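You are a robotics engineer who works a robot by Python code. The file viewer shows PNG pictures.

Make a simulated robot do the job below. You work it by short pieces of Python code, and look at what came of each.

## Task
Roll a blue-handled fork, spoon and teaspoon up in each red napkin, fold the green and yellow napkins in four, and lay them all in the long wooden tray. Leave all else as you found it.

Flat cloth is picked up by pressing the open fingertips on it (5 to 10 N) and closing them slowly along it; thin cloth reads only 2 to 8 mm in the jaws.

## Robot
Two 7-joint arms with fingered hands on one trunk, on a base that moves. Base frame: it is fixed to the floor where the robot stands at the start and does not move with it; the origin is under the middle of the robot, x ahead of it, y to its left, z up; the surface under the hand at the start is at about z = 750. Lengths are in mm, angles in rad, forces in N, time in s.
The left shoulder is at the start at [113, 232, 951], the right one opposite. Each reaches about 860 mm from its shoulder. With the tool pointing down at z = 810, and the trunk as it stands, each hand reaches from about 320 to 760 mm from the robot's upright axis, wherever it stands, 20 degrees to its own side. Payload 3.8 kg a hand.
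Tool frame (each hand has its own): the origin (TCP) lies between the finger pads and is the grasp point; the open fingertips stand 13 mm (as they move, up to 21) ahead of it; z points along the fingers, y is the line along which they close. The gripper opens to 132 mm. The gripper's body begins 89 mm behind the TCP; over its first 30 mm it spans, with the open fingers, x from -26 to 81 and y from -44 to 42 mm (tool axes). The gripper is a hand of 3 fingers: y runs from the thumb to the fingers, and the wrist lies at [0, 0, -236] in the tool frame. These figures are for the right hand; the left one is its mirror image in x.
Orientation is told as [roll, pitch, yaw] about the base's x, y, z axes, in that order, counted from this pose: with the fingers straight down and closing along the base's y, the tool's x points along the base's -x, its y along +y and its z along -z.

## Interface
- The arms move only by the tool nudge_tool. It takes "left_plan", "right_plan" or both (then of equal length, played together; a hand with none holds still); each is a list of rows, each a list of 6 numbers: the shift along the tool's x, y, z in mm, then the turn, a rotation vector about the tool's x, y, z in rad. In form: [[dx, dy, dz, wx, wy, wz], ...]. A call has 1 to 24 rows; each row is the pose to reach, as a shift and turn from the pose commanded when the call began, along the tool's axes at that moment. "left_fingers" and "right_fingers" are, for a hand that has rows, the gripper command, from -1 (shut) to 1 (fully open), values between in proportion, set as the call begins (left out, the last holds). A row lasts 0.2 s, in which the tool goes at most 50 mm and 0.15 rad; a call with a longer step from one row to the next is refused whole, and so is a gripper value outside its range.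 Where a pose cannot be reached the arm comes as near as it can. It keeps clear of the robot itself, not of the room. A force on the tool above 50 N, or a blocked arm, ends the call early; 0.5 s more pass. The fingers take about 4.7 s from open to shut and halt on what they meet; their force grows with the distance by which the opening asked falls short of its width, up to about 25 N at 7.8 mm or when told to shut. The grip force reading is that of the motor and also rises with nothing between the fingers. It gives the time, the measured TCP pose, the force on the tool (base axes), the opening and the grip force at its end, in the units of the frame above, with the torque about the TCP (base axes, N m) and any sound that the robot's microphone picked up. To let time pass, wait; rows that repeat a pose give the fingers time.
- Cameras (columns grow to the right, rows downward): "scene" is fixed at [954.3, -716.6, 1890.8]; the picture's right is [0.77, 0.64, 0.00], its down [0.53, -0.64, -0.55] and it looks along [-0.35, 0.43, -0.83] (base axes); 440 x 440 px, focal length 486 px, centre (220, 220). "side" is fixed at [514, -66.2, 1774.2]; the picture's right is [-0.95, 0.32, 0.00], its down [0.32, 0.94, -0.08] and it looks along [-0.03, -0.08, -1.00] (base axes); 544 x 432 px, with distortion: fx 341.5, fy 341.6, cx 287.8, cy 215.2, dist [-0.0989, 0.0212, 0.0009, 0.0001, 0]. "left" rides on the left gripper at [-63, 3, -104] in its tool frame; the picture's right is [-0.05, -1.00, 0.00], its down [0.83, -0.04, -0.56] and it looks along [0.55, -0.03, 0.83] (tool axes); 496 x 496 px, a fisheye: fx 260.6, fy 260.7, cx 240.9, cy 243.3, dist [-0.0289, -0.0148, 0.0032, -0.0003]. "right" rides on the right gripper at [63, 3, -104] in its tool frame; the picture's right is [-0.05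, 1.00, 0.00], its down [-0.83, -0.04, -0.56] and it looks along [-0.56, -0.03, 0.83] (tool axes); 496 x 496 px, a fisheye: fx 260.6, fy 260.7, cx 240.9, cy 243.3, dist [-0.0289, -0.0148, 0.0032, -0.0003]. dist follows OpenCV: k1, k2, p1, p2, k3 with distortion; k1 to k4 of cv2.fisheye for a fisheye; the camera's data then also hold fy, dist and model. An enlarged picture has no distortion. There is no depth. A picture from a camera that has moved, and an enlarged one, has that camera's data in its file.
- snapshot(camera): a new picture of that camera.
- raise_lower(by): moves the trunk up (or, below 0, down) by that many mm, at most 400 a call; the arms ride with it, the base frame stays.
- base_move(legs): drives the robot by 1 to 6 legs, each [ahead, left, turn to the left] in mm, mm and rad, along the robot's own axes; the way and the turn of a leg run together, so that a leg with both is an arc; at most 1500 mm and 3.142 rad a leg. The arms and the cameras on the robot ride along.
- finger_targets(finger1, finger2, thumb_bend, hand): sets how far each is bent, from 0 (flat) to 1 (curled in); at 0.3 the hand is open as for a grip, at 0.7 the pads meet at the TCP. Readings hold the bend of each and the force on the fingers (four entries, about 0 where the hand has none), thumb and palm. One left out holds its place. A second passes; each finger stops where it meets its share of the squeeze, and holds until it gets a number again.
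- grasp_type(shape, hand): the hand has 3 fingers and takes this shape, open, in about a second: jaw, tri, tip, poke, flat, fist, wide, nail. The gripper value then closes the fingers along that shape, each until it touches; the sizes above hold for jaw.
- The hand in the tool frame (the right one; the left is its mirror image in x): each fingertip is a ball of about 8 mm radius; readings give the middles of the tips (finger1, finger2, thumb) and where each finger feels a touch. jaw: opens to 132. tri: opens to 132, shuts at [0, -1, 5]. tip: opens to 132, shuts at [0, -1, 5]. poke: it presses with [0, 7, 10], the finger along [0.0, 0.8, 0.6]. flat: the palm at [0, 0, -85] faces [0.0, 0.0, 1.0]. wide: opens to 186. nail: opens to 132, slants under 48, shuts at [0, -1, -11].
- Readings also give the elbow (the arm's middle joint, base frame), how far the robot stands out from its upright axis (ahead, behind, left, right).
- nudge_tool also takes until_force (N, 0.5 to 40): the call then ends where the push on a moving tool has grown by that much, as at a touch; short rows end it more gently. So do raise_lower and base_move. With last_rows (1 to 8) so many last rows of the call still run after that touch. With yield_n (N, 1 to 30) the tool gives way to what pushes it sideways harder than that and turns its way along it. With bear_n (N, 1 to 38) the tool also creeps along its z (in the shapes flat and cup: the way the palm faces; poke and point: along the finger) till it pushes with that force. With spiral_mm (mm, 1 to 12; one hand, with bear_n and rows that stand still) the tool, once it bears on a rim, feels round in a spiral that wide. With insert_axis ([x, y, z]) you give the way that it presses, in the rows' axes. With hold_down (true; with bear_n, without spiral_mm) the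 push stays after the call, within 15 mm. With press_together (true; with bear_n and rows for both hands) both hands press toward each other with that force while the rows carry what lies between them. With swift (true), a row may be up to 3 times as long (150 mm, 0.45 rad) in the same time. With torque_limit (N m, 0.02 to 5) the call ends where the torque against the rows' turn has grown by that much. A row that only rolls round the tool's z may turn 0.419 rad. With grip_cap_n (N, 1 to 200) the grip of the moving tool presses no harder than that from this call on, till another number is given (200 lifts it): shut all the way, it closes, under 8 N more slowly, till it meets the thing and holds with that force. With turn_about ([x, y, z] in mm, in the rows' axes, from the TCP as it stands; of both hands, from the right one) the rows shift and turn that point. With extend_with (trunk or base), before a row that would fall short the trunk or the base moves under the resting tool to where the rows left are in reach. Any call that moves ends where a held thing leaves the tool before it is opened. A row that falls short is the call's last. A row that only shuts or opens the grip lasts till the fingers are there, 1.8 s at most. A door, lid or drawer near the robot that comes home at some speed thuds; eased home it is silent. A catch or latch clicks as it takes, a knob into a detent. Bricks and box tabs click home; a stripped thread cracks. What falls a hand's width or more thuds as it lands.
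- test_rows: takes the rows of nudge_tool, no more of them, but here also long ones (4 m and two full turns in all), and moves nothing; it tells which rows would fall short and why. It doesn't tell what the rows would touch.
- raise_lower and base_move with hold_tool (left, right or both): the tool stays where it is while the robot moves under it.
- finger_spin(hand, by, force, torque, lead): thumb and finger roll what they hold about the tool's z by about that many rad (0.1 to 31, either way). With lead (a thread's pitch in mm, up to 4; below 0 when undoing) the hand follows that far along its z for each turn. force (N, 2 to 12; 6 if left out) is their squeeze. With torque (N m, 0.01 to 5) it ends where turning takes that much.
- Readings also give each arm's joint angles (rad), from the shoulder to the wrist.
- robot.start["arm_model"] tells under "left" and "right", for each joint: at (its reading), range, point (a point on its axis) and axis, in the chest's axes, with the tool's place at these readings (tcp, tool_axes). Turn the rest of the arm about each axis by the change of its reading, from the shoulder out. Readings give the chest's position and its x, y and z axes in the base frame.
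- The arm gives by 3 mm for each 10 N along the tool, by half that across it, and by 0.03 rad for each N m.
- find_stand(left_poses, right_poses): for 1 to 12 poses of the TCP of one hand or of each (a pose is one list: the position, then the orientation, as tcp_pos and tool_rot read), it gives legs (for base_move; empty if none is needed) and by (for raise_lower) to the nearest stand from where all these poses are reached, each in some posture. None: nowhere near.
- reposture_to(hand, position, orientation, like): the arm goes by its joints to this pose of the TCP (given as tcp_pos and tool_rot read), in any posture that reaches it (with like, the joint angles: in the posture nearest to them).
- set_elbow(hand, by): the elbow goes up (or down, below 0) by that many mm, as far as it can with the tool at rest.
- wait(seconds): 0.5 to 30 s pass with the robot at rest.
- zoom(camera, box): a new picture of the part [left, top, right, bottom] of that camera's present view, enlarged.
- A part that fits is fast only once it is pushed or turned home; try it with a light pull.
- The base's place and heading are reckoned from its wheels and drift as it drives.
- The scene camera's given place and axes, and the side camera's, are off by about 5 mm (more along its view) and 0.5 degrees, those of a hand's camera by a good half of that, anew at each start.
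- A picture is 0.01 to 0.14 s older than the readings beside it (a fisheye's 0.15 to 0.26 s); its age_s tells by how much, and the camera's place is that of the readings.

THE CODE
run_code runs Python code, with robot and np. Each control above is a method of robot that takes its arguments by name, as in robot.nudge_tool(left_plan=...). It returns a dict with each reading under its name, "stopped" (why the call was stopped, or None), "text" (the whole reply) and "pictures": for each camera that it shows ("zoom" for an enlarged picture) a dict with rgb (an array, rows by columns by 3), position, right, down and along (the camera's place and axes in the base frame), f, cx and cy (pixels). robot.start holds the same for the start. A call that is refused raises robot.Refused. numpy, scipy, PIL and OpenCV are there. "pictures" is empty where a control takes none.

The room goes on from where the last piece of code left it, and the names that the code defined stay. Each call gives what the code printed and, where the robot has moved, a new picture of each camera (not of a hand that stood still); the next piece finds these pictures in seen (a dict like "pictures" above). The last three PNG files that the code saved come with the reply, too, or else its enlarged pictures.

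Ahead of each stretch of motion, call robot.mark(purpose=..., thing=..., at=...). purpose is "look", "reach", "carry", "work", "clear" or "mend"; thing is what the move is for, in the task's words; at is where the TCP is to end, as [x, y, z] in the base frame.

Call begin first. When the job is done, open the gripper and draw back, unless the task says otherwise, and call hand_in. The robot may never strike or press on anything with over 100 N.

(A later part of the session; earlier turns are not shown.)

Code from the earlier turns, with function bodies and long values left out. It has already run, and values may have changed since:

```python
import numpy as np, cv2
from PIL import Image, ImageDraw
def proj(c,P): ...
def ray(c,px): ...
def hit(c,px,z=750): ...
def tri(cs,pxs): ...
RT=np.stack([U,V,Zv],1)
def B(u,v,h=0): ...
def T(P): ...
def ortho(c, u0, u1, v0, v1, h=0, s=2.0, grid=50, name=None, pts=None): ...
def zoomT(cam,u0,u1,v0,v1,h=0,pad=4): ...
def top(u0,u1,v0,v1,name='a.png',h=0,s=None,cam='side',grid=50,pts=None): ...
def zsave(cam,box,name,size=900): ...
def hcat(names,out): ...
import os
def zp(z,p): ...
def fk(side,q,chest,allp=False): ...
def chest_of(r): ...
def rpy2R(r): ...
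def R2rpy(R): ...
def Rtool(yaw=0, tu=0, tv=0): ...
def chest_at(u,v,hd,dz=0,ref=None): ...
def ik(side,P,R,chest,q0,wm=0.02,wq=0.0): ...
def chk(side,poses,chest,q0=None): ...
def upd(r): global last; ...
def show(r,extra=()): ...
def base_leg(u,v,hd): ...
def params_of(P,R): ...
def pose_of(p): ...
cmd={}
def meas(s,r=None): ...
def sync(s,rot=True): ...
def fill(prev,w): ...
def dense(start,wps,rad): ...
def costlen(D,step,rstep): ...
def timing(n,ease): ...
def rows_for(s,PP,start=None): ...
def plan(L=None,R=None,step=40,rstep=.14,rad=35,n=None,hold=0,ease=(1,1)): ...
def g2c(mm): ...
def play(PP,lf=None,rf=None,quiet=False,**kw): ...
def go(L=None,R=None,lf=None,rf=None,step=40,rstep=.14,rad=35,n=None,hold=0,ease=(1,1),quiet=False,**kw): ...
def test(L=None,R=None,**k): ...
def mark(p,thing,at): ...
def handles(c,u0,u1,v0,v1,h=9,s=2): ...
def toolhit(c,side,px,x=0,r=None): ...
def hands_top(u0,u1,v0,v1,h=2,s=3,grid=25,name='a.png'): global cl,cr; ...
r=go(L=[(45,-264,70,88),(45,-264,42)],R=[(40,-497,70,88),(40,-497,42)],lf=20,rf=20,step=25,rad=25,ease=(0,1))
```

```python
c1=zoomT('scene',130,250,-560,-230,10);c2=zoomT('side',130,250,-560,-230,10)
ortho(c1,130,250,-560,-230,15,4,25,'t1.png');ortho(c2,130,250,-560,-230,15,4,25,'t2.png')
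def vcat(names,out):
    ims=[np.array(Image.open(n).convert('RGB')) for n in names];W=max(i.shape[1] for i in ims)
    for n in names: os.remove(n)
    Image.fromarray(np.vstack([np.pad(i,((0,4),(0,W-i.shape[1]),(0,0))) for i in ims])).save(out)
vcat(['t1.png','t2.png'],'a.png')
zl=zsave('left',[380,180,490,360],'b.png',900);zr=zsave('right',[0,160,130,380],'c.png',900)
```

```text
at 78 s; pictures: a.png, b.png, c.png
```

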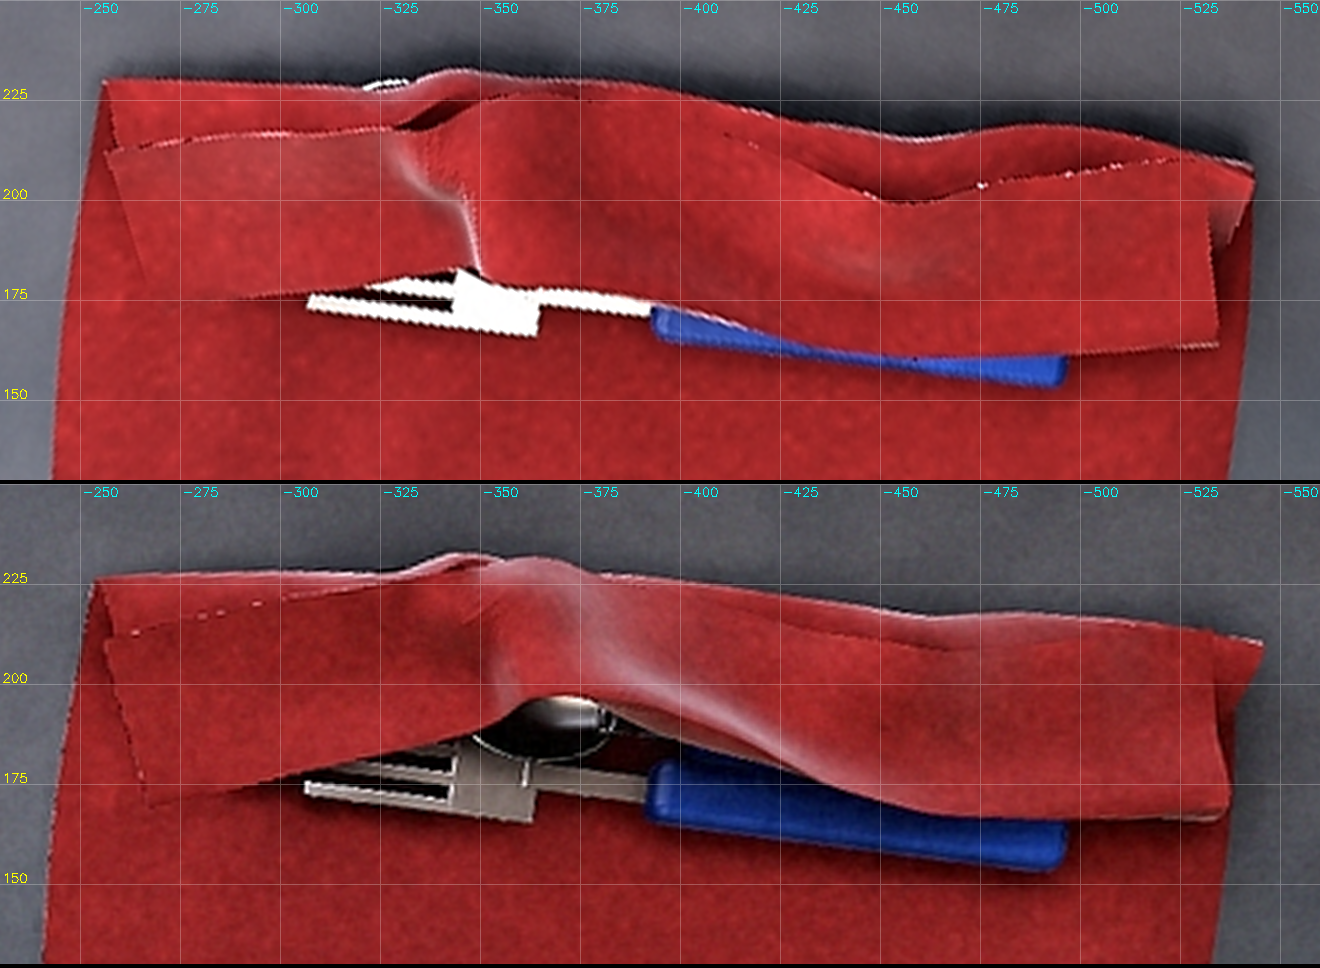

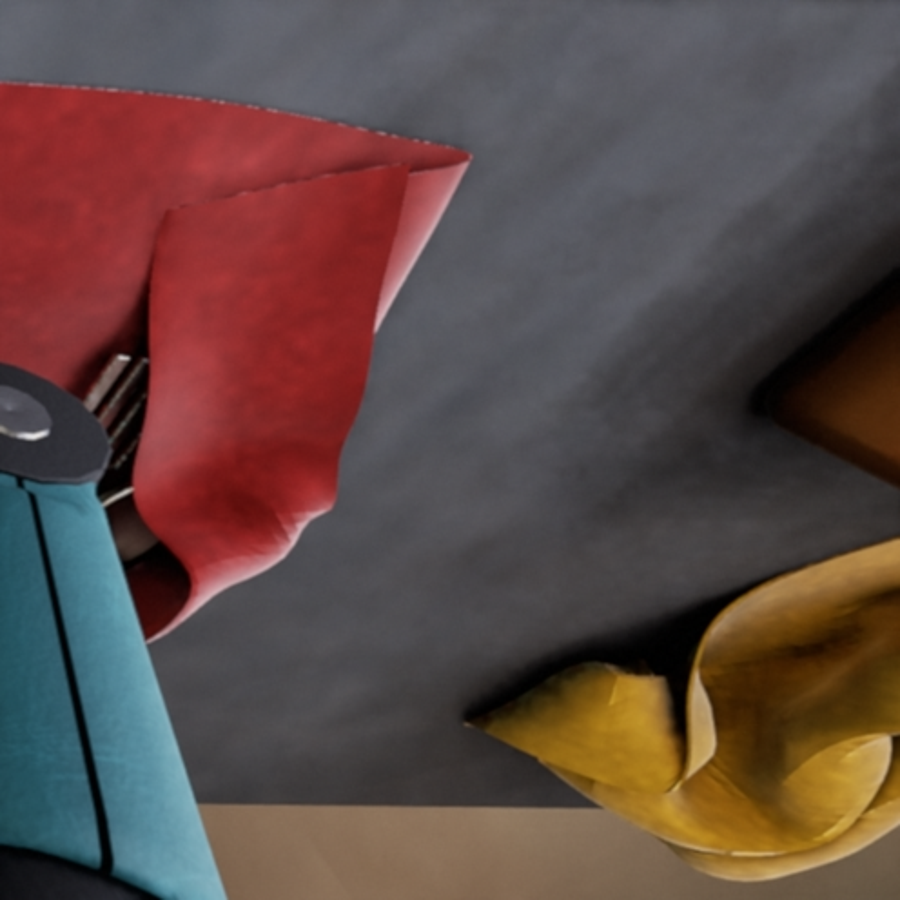

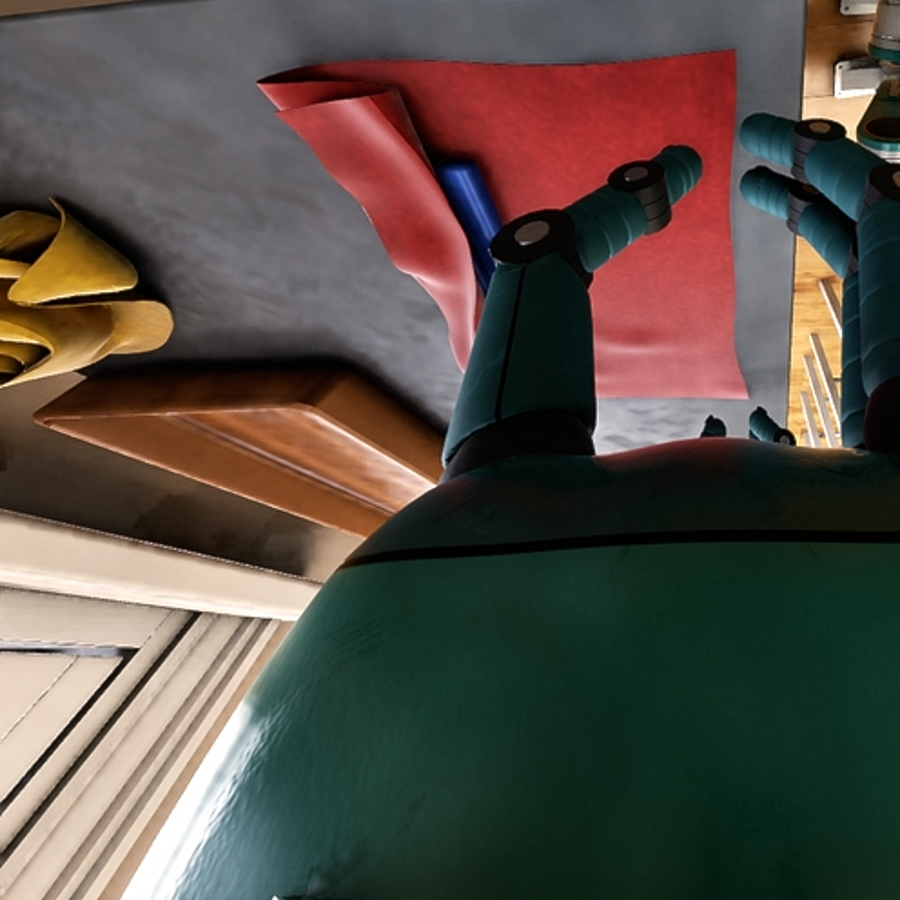

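```python
mark('mend','right red napkin: stroke the folded-back hem forward',(183,-398,27))
r=go(L=[(60,-266,75,88,5),(188,-283,75,88,25),(185,-283,36)],R=[(55,-499,75,88,5),(188,-513,75,88,25),(185,-513,36)],lf=40,rf=40,step=30,rad=25,quiet=True)
r=go(L=[cmd['left']],R=[cmd['right']],hold=5,bear_n=2.5)
top(100,300,-570,-200,'c.png',cam='scene',grid=25);hands_top(100,280,-570,-210,h=4,s=2.5)
```

```text
t=81.5 stopped: None
  left T [ 182.9 -281.3   28.7] z [-0.42, 0.0, -0.91] y [-0.91, 0.03, 0.42] F [0.3, -0.2, 0.2] open 38.6 grip 0.0 ff [0.0, 0.0, 0.1, 0.0, 0.0, 0.1]
  right T [ 181.9 -514.2   26.3] z [-0.41, 0.01, -0.91] y [-0.91, 0.04, 0.42] F [0.2, -0.1, 1.2] open 38.9 grip 0.1 ff [0.0, 0.0, 0.0, 0.0, 0.1, 0.0]
  | left joints allow a turn about the tool's z of: [4.014, -2.443]
  | right joints allow a turn about the tool's z of: [5.585, -0.873]
   cmd left [ 182.9 -281.3   28.6   88.    25.     0. ] err [ 0.   0.   0.1  0.  -0.3 -0.3]
   cmd right [ 181.9 -514.2   25.9   88.    25.     0. ] err [ 0.   0.   0.4 -0.2 -0.5 -0.5]
at 81 s; pictures: scene, right, left, side, c.png, a.png
```

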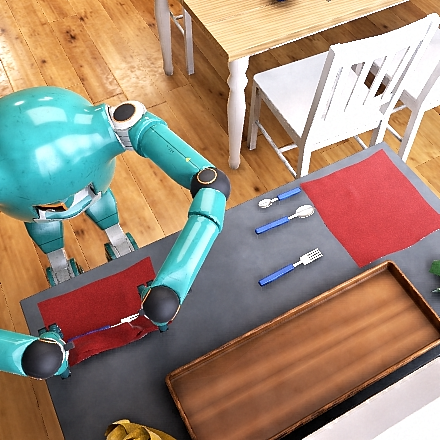

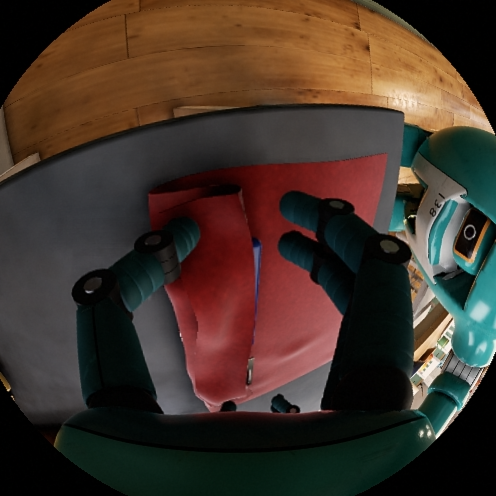

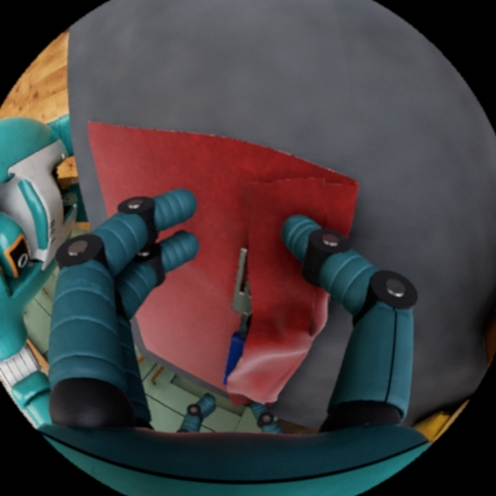

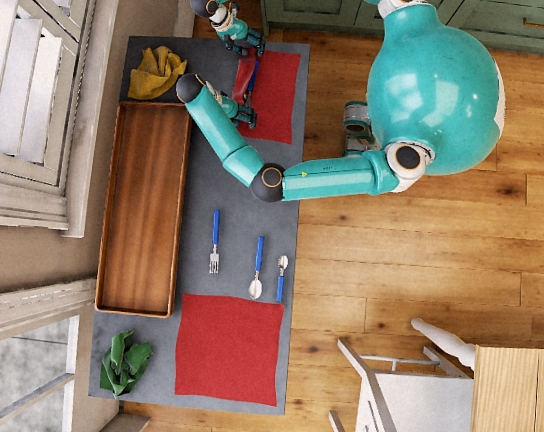

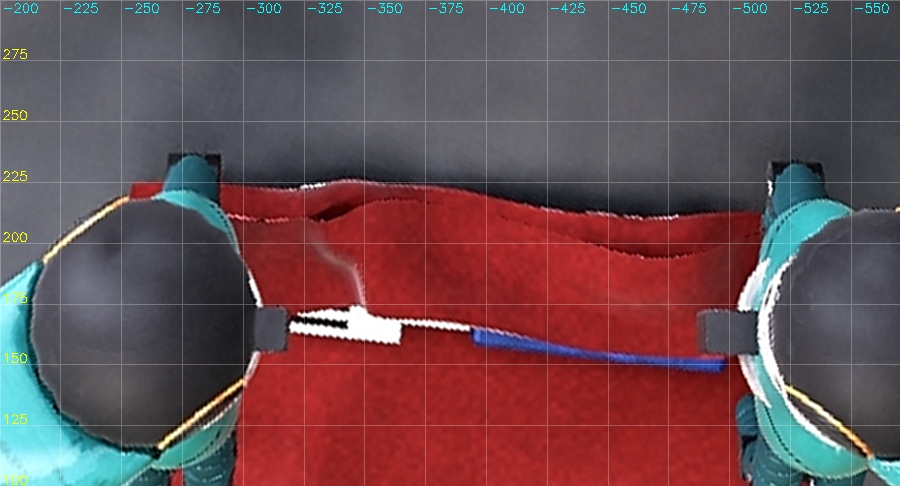

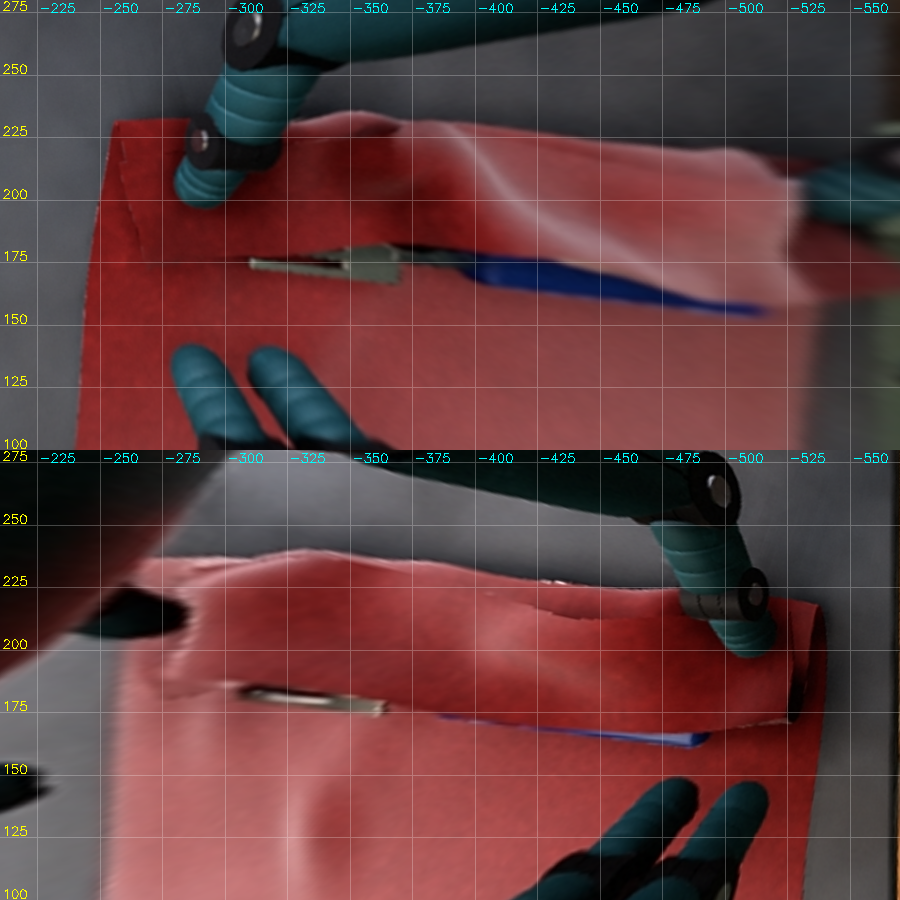

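```python
go(L=[(183,-281.3,25.3)],R=[(182,-514.2,26)],n=2,hold=1,quiet=True)
r=go(L=[(150,-281,25.3)],R=[(149,-514.5,26)],step=7,ease=(1,0),bear_n=2)
top(0,300,-570,-200,'c.png',cam='scene',grid=25);hands_top(100,280,-570,-210,h=4,s=2.5)
```

```text
t=84.2 stopped: None
  left T [ 152.4 -280.9   28.1] z [-0.42, 0.0, -0.91] y [-0.91, 0.03, 0.42] F [0.4, -0.2, 0.1] open 38.4 grip 0.0 ff [0.0, 0.0, 0.0, 0.0, 0.0, 0.0]
  right T [ 149.7 -514.4   28.8] z [-0.42, 0.01, -0.91] y [-0.91, 0.04, 0.42] F [0.6, 0.1, -0.1] open 38.9 grip 0.0 ff [0.1, 0.1, 0.0, 0.0, 0.0, 0.0]
  | left joints allow a turn about the tool's z of: [4.014, -2.443]
  | right joints allow a turn about the tool's z of: [5.585, -0.873]
   cmd left [ 152.4 -280.9   28.1   88.    25.     0. ] err [ 0.   0.   0.   0.  -0.4 -0.3]
   cmd right [ 149.7 -514.4   28.8   88.    25.     0. ] err [ 0.   0.   0.  -0.2 -0.4 -0.5]
at 84 s; pictures: scene, right, left, side, c.png, a.png
```

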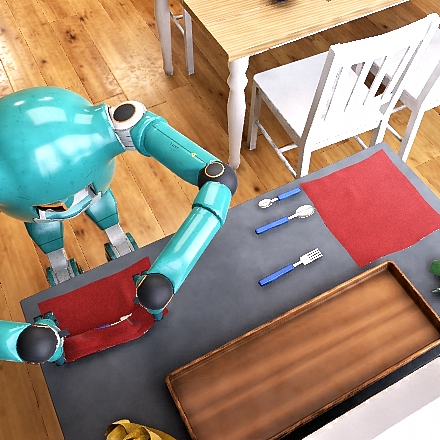

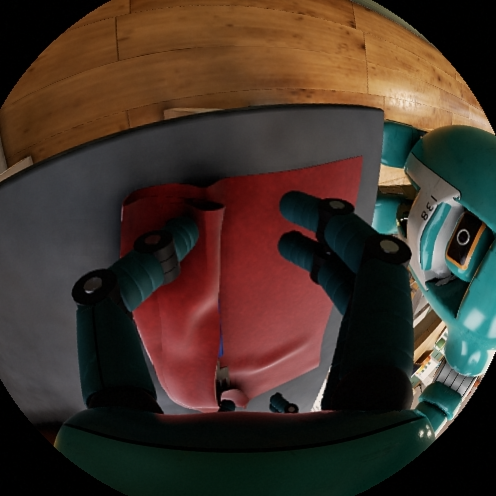

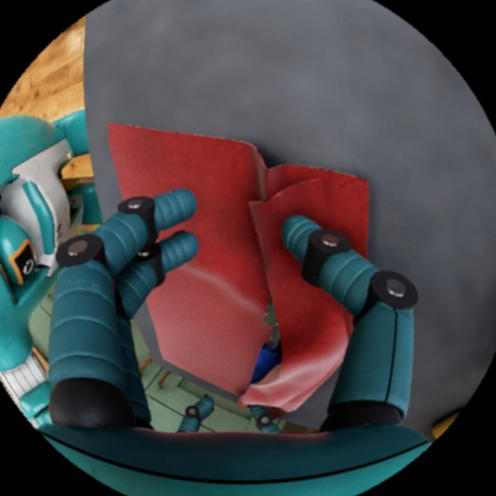

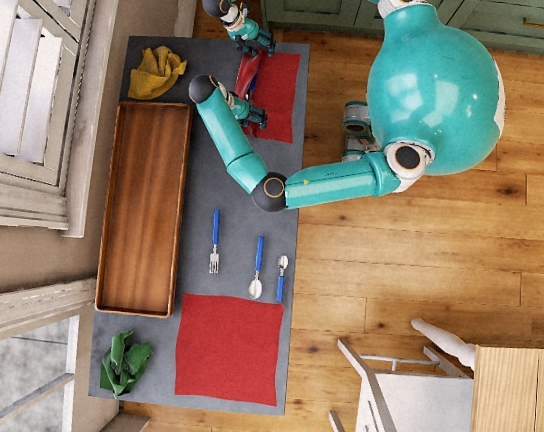

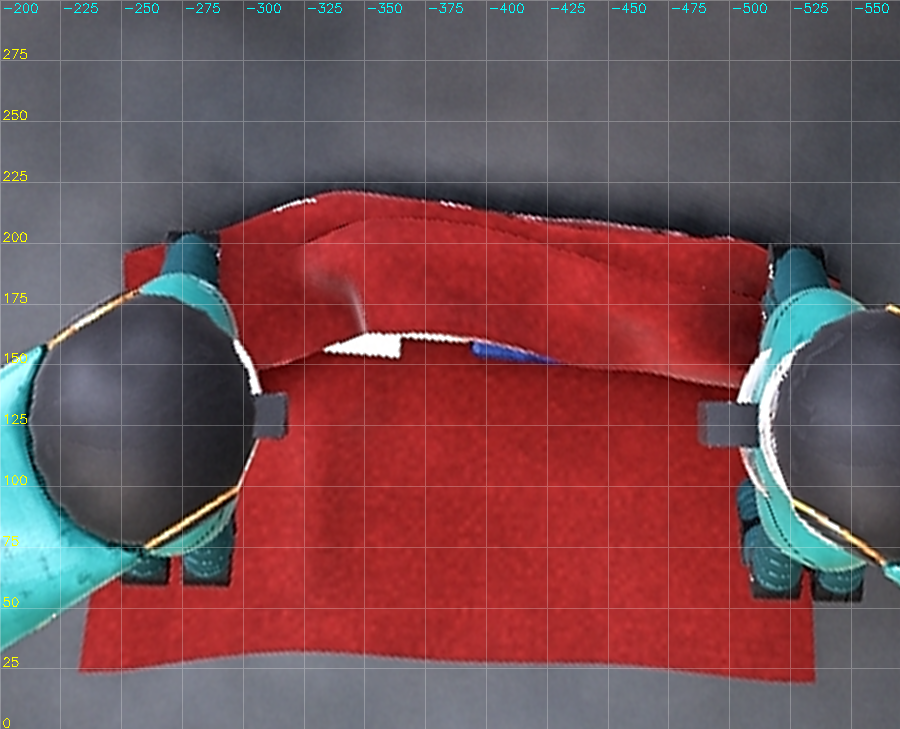

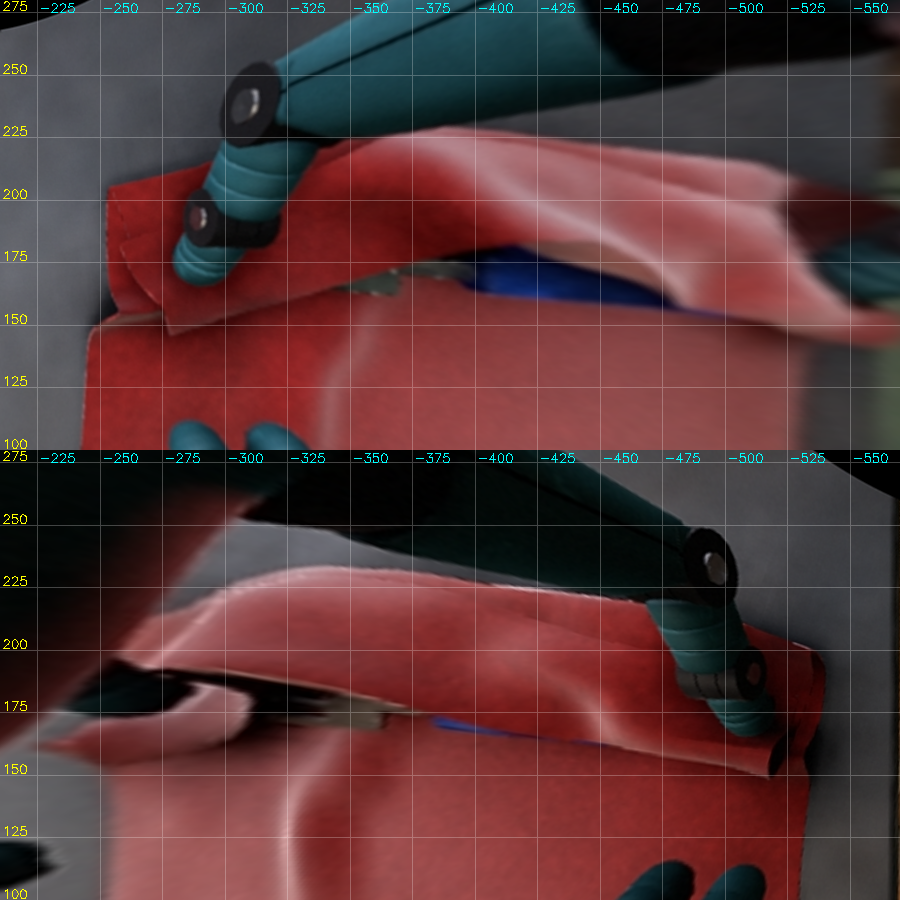

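```python
go(L=[(152.4,-281,25.5)],R=[(149.7,-514.4,26)],n=1,quiet=True)
r=go(L=[(183,-281,25.5)],R=[(181,-514.4,26)],step=8)
mark('reach','near hem of the right red napkin',(50,-380,15))
r=go(L=[(186,-281,70,88,22),(53,-264,70,86,1),(53,-264,40)],R=[(184,-514,70,88,22),(50,-495,70,86,1),(50,-495,40)],lf=20,rf=20,step=30,rad=25)
top(-20,300,-570,-200,'c.png',cam='scene',grid=25);hands_top(-10,250,-570,-210,h=2,s=2.2)
```

```text
t=87.0 stopped: None
  left T [ 181.8 -281.3   26.6] z [-0.42, 0.01, -0.91] y [-0.91, 0.03, 0.42] F [-0.3, 0.3, 2.8] open 39.1 grip 0.0 ff [0.1, 0.0, 0.0, 0.1, 0.0, 0.1]
  right T [ 181.1 -514.5   26.8] z [-0.41, 0.01, -0.91] y [-0.91, 0.04, 0.42] F [-0.5, 0.2, 2.1] open 39.8 grip 0.0 ff [0.1, 0.0, 0.0, 0.0, 0.1, 0.0]
  | left joints allow a turn about the tool's z of: [4.014, -2.443]
  | right joints allow a turn about the tool's z of: [5.585, -0.873]
   cmd left [ 183.  -281.    25.5   88.    25.     0. ] err [-1.2 -0.3  1.1  0.  -0.4 -0.3]
   cmd right [ 181.  -514.4   26.    88.    25.     0. ] err [ 0.1 -0.1  0.8 -0.1 -0.5 -0.7]
t=89.1 stopped: None
  left T [  51.9 -264.    39.3] z [-0.02, 0.01, -1.0] y [-1.0, 0.07, 0.02] F [-0.2, -0.2, 0.4] open 18.7 grip 0.1 ff [0.1, 0.0, 0.0, 0.1, 0.0, 0.1]
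  right T [  49.8 -494.5   39.3] z [-0.01, 0.0, -1.0] y [-1.0, 0.08, 0.01] F [0.3, 0.0, -0.5] open 19.9 grip 0.1 ff [0.1, 0.0, 0.0, 0.0, 0.0, 0.0]
  | left joints allow a turn about the tool's z of: [4.538, -1.571]
  | right joints allow a turn about the tool's z of: [4.712, -1.571]
   cmd left [  53. -264.   40.   86.    1.    0.] err [-1.1 -0.  -0.7  0.  -0.  -0.4]
   cmd right [  50. -495.   40.   86.    1.    0.] err [-0.2  0.5 -0.7 -0.6 -0.3 -0.2]
at 89 s; pictures: scene, right, left, side, c.png, a.png
```

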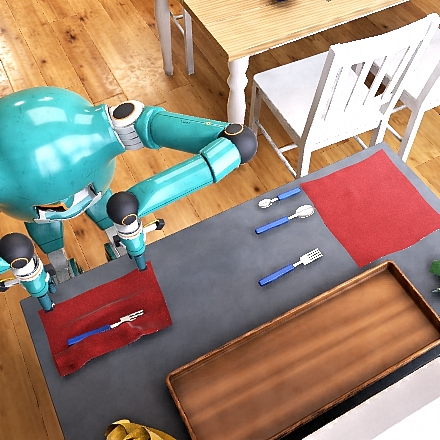

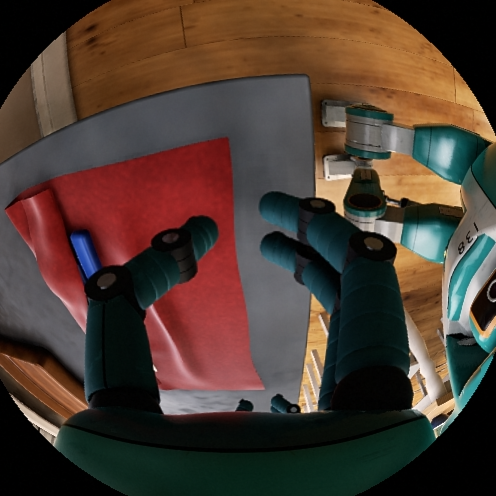

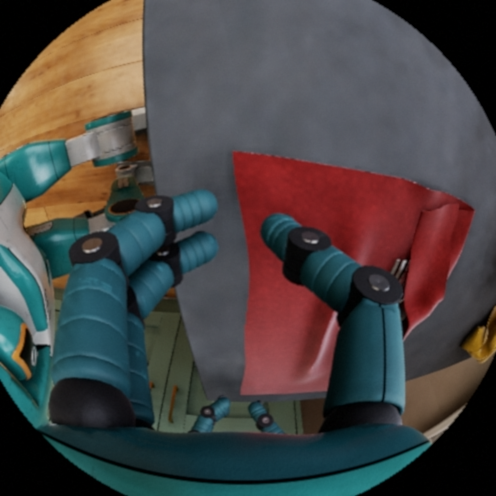

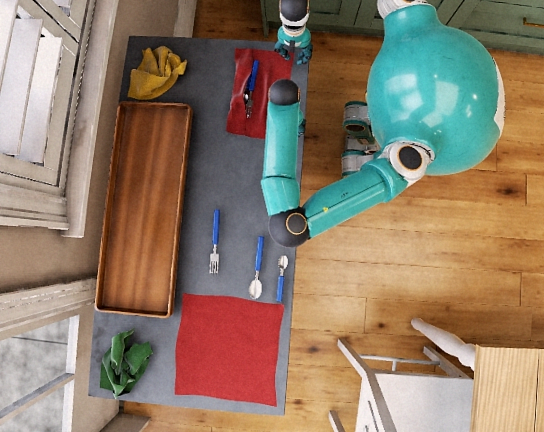

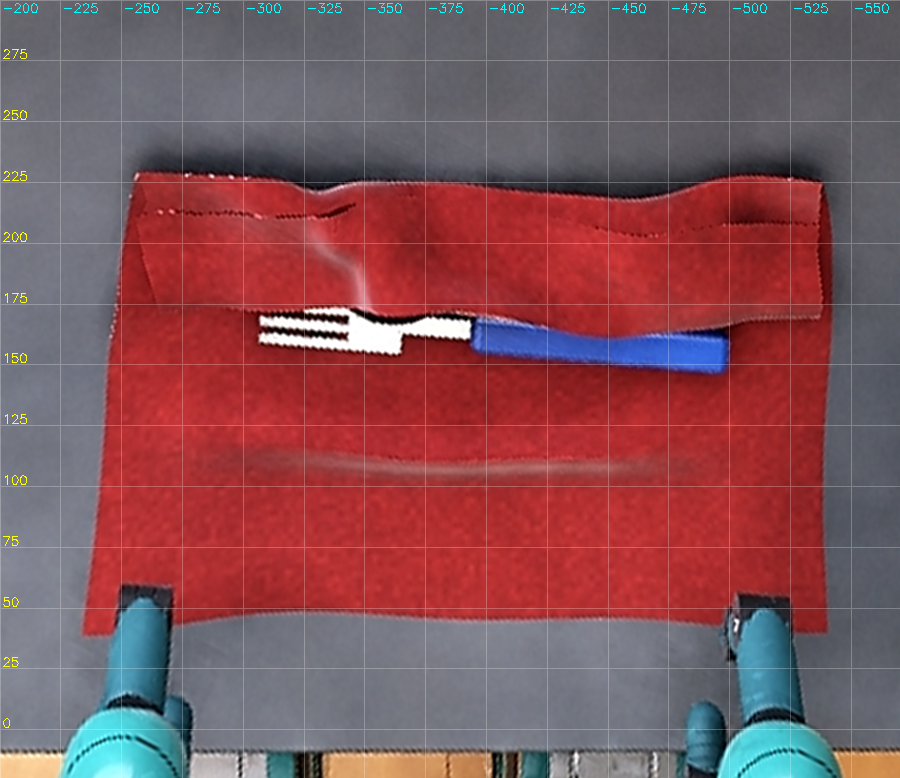

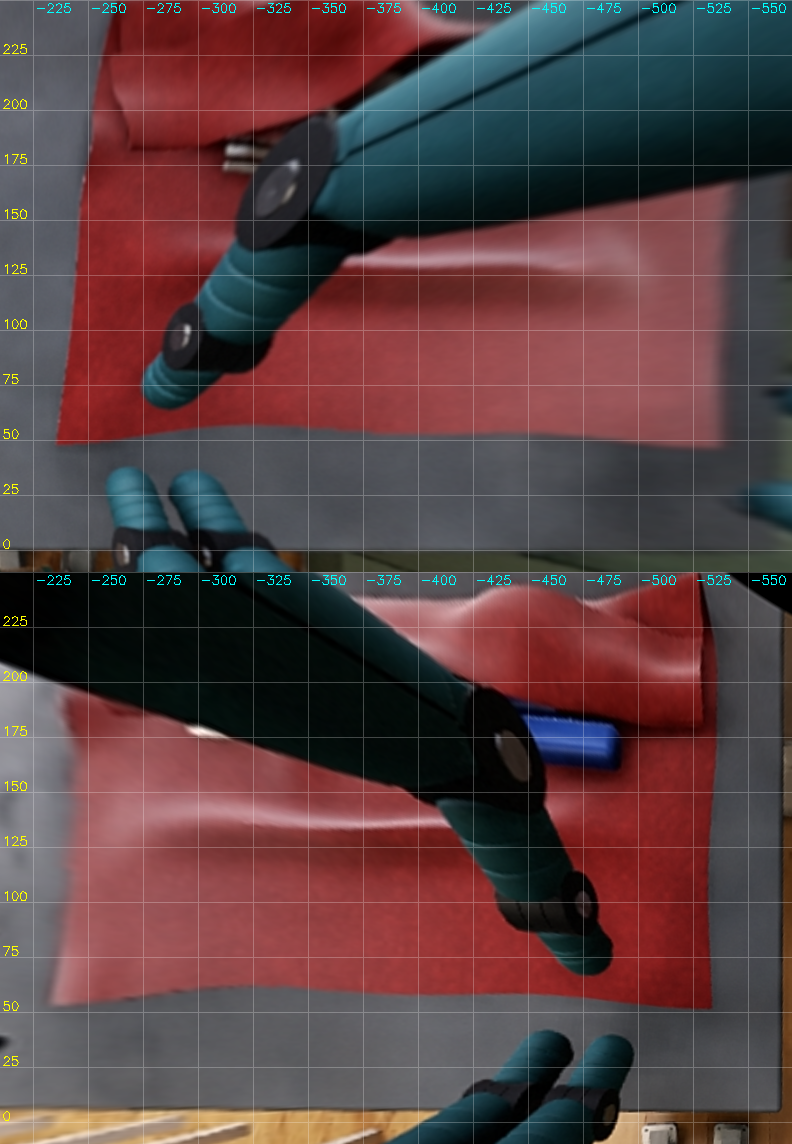

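```python
go(L=[(72.5,-263,30,86,.6),(72.5,-263,15.5)],R=[(75,-494,30,88,.6),(75,-494,15.5)],lf=24,rf=24,step=12,rad=10,quiet=True)
r=go(L=[cmd['left']],R=[cmd['right']],hold=3,bear_n=5.5)
mark('work','near hem of the right red napkin',(73,-380,14))
r=go(L=[cmd['left']],R=[cmd['right']],hold=5,bear_n=5.5,lf=0,rf=0,grip_cap_n=10);print(r['left_fingertips'],r['right_fingertips'])
top(-20,300,-570,-200,'c.png',cam='scene',grid=25);zl=zsave('left',[160,100,340,280],'a.png',700);zr=zsave('right',[150,100,330,280],'b.png',700)
```

```text
t=91.7 stopped: None
  left T [  72.  -262.7   14. ] z [-0.01, 0.01, -1.0] y [-1.0, 0.07, 0.01] F [-0.4, 0.3, 4.0] open 25.9 grip 0.0 ff [0.0, 0.0, 0.1, 0.1, 0.1, 0.0]
  right T [  75.  -493.2   14.6] z [-0.0, 0.01, -1.0] y [-1.0, 0.04, 0.0] F [-0.5, -1.2, 6.5] open 24.7 grip 0.1 ff [0.1, 0.0, 0.1, 0.0, 0.2, 0.1]
  | left joints allow a turn about the tool's z of: [4.363, -1.571]
  | right joints allow a turn about the tool's z of: [4.712, -1.396]
   cmd left [  72.  -262.7   12.8   86.     0.6    0. ] err [ 0.   0.   1.2 -0.  -0.3 -0.5]
   cmd right [  75.  -493.2   12.7   88.     0.6    0. ] err [ 0.   0.   1.9 -0.4 -0.4 -0.5]
t=95.3 stopped: None
  left T [  71.5 -262.8   12.1] z [-0.0, 0.01, -1.0] y [-1.0, 0.07, 0.0] F [-0.3, -0.1, 5.3] open 0.0 grip 9.7 ff [0.1, 0.1, 0.0, 0.0, 0.1, 0.0]
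  right T [  75.6 -492.8   15.1] z [-0.0, 0.01, -1.0] y [-1.0, 0.04, 0.0] F [-0.1, -0.3, 4.8] open 0.0 grip 9.7 ff [0.1, 0.0, 0.1, 0.0, 0.0, 0.0]
  | left joints allow a turn about the tool's z of: [4.363, -1.571]
  | right joints allow a turn about the tool's z of: [4.712, -1.396]
   cmd left [  71.5 -262.8   10.5   86.     0.6    0. ] err [ 0.   0.   1.6 -0.1 -0.3 -0.4]
   cmd right [  75.6 -492.8   13.7   88.     0.6    0. ] err [ 0.   0.   1.4 -0.4 -0.5 -0.5]
[[-11.9, 1.5, 2.7], [12.2, 3.3, 2.9], [0.3, -2.7, 2.2]] [[11.5, 4.8, 4.5], [-12.4, 5.8, 4.1], [-0.2, -6.9, 3.7]]
at 95 s; pictures: scene, right, left, side, c.png, a.png, b.png
```

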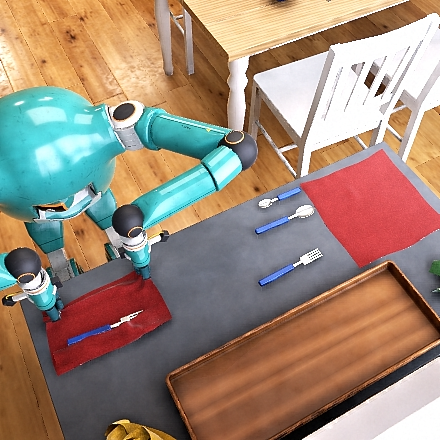

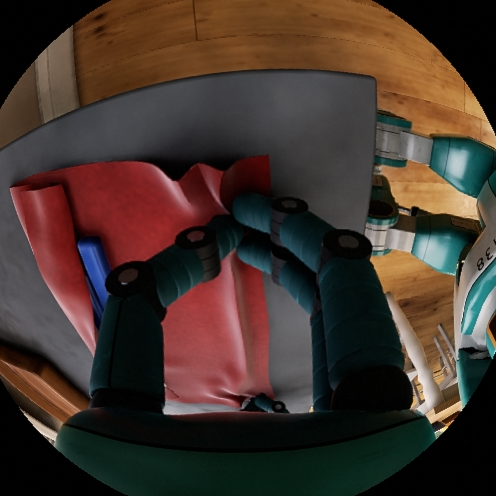

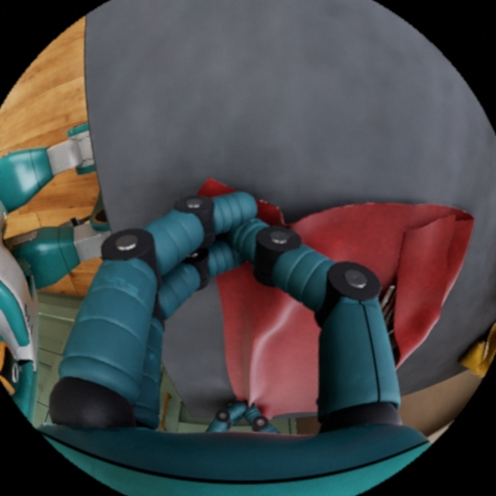

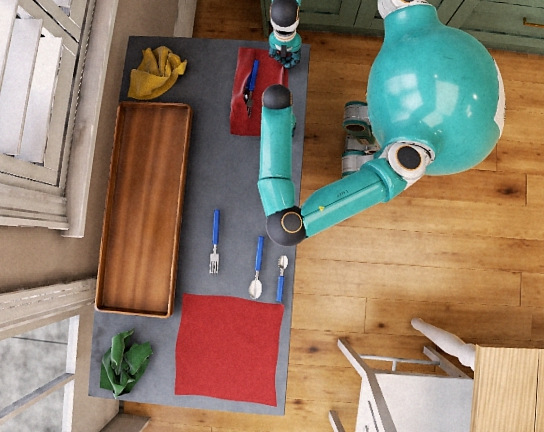

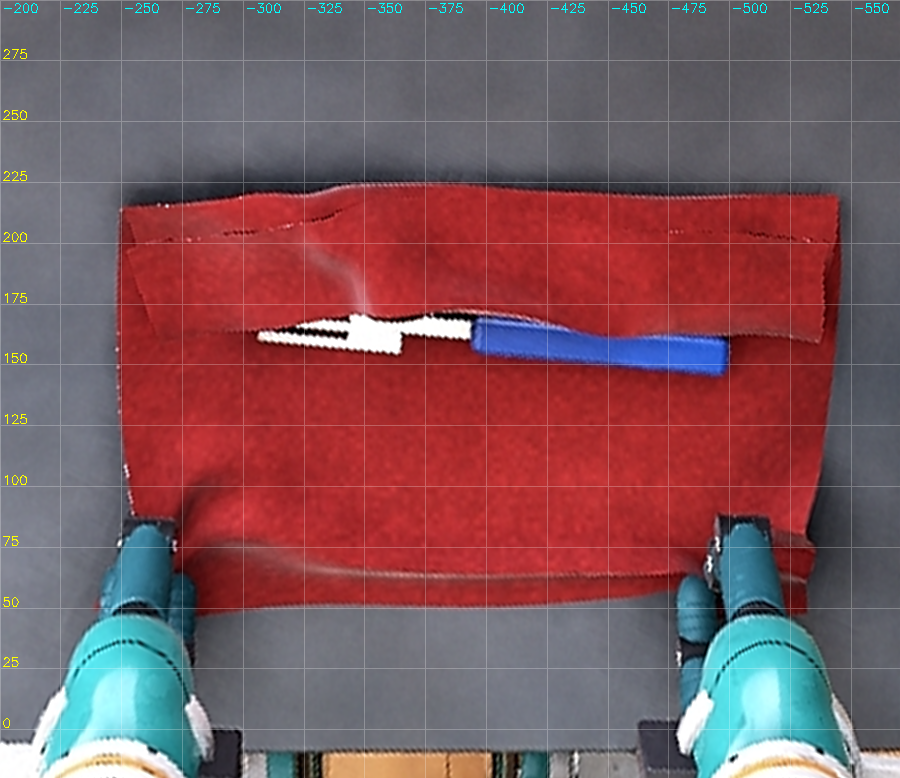

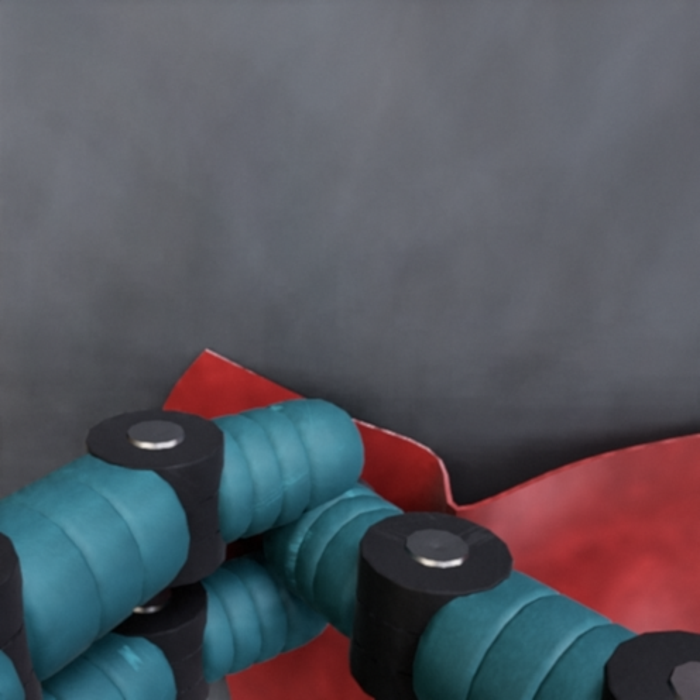

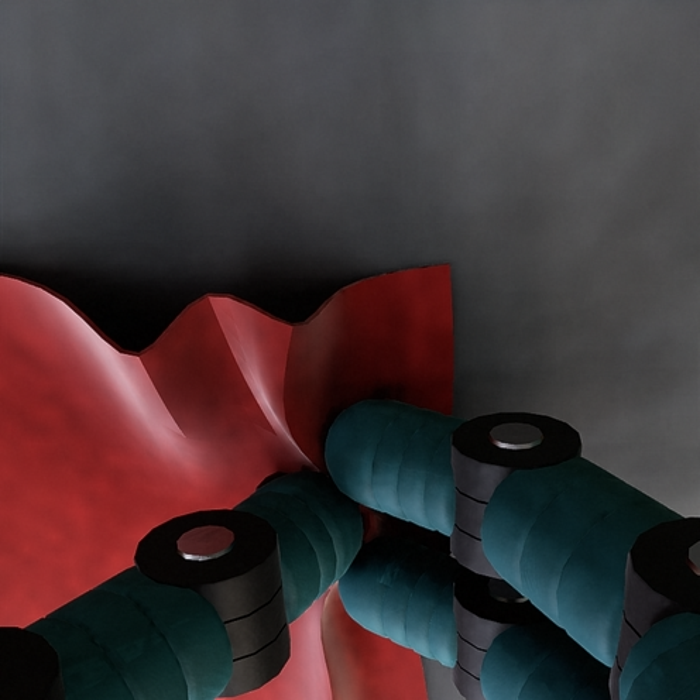

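```python
r=go(L=[(78,-263,38)],R=[(81,-493,40)],step=10)
top(-20,300,-570,-200,'c.png',cam='scene',grid=25);
```

```text
t=96.9 stopped: None
  left T [  78.1 -262.9   37.1] z [-0.01, 0.01, -1.0] y [-1.0, 0.07, 0.01] F [0.0, -0.2, 0.2] open 0.0 grip 3.2 ff [0.0, 0.0, 0.0, 0.0, 0.1, 0.0]
  right T [  81.2 -493.2   39.5] z [-0.0, 0.01, -1.0] y [-1.0, 0.04, 0.0] F [0.6, 0.1, -0.7] open 0.0 grip 9.9 ff [0.1, 0.0, 0.0, 0.0, 0.0, 0.0]
  | left joints allow a turn about the tool's z of: [4.363, -1.571]
  | right joints allow a turn about the tool's z of: [4.712, -1.396]
   cmd left [  78.  -263.    38.    86.     0.6    0. ] err [ 0.1  0.1 -0.9 -0.1 -0.2 -0.5]
   cmd right [  81.  -493.    40.    88.     0.6    0. ] err [ 0.2 -0.2 -0.5 -0.4 -0.4 -0.5]
at 97 s; pictures: scene, right, left, side, c.png
```

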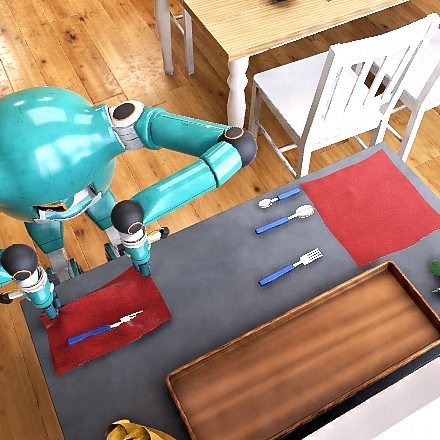

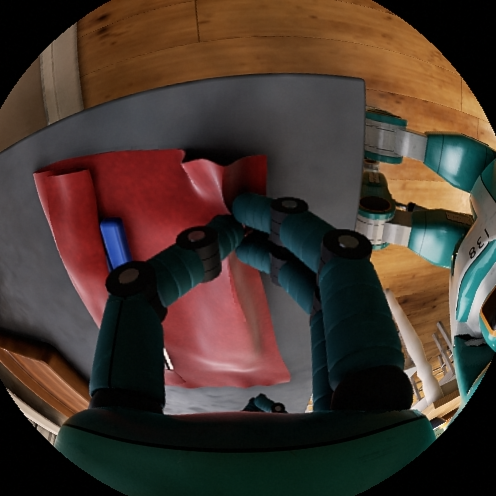

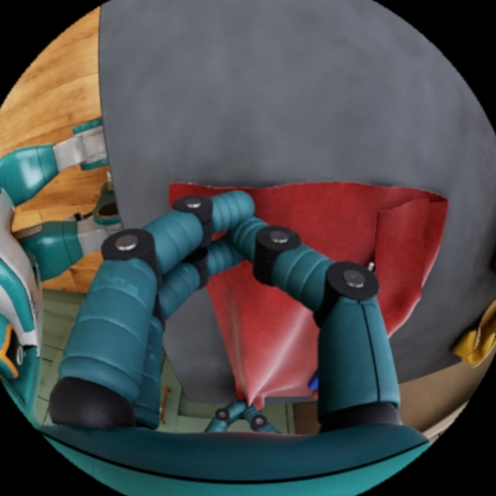

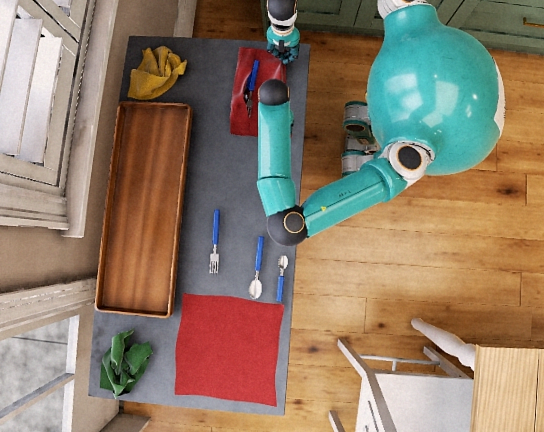

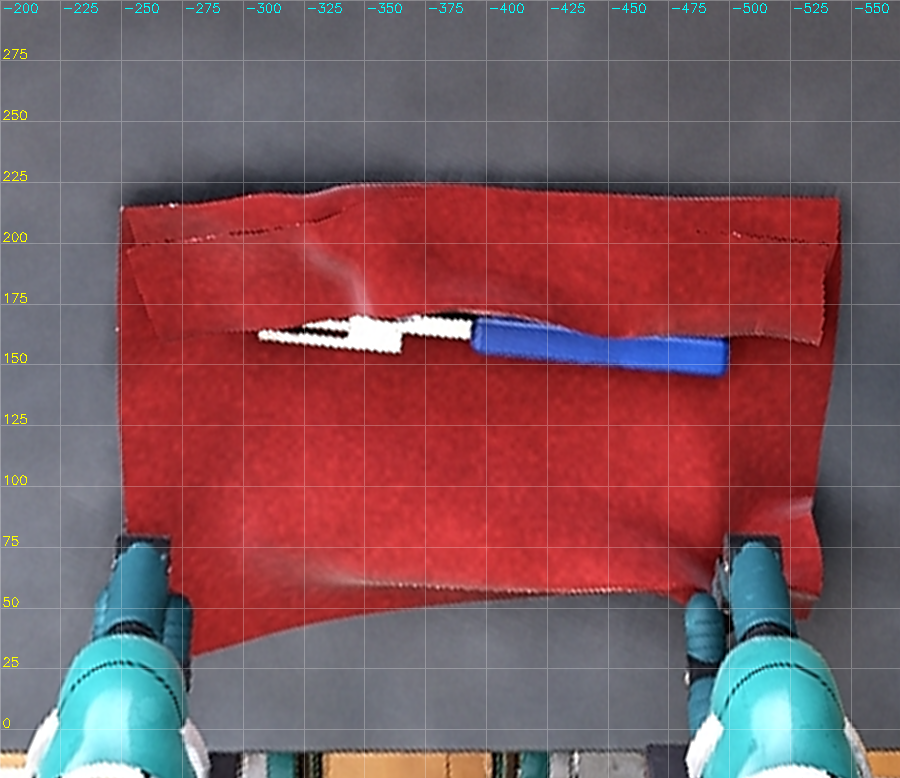

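```python
hands_top(-10,200,-570,-210,h=2,s=2.5)
```

```text
at 97 s; pictures: a.png
```

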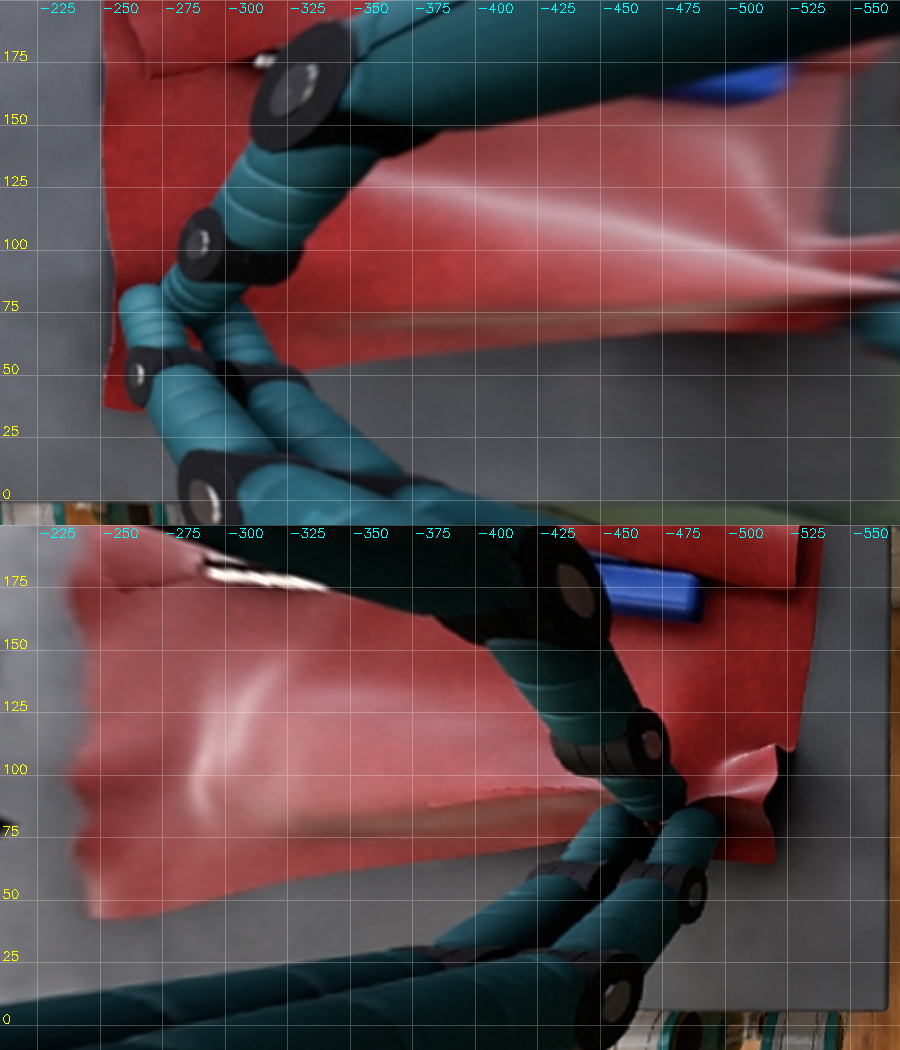

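```python
mark('mend','near left corner of the right red napkin',(72,-279,14))
r0=go(L=[(72,-279,32,90,0),(72,-279,17)],lf=32,step=8,rad=10,n=6,quiet=True)
r=go(L=[cmd['left']],hold=4,bear_n=7)
def load_at(s,r,r0):
    F=(np.array(r[s+'_wrist_force'])-r0[s+'_wrist_force'])@RT;M=(np.array(r[s+'_moment'])-r0[s+'_moment'])@RT
    print(s,'dF',F,'dM',np.round(M,3).tolist(),'load centre du,dv %.0f %.0f'%(-(M[1]+.013*F[0])/F[2]*1000,(M[0]-.013*F[1])/F[2]*1000))
load_at('left',r,r0);print(r['left_fingertips'])
```

```text
t=99.8 stopped: None
  left T [  72.2 -278.9   13.9] z [0.0, 0.01, -1.0] y [-1.0, 0.0, -0.0] F [-0.2, 1.2, 7.6] open 33.1 grip 0.1 ff [0.0, 0.0, 0.0, 0.0, 0.0, 0.1]
  right T [  80.8 -493.2   39.4] z [-0.0, 0.01, -1.0] y [-1.0, 0.04, 0.0] F [0.6, 0.0, -0.5] open 0.0 grip 10.0 ff [0.0, 0.1, 0.0, 0.0, 0.0, 0.0]
  | left joints allow a turn about the tool's z of: [4.538, -1.396]
   cmd left [  72.2 -278.9   11.6   90.     0.     0. ] err [ 0.   0.   2.3 -0.1 -0.2 -0.5]
left dF [-0.6  1.3  7.3] dM [-0.035, 0.083, -0.02] load centre du,dv -10 -7
[[-11.9, 23.4, 4.8], [12.3, 24.2, 5.1], [0.5, -25.2, 4.3]]
at 100 s; pictures: scene, left, side
```

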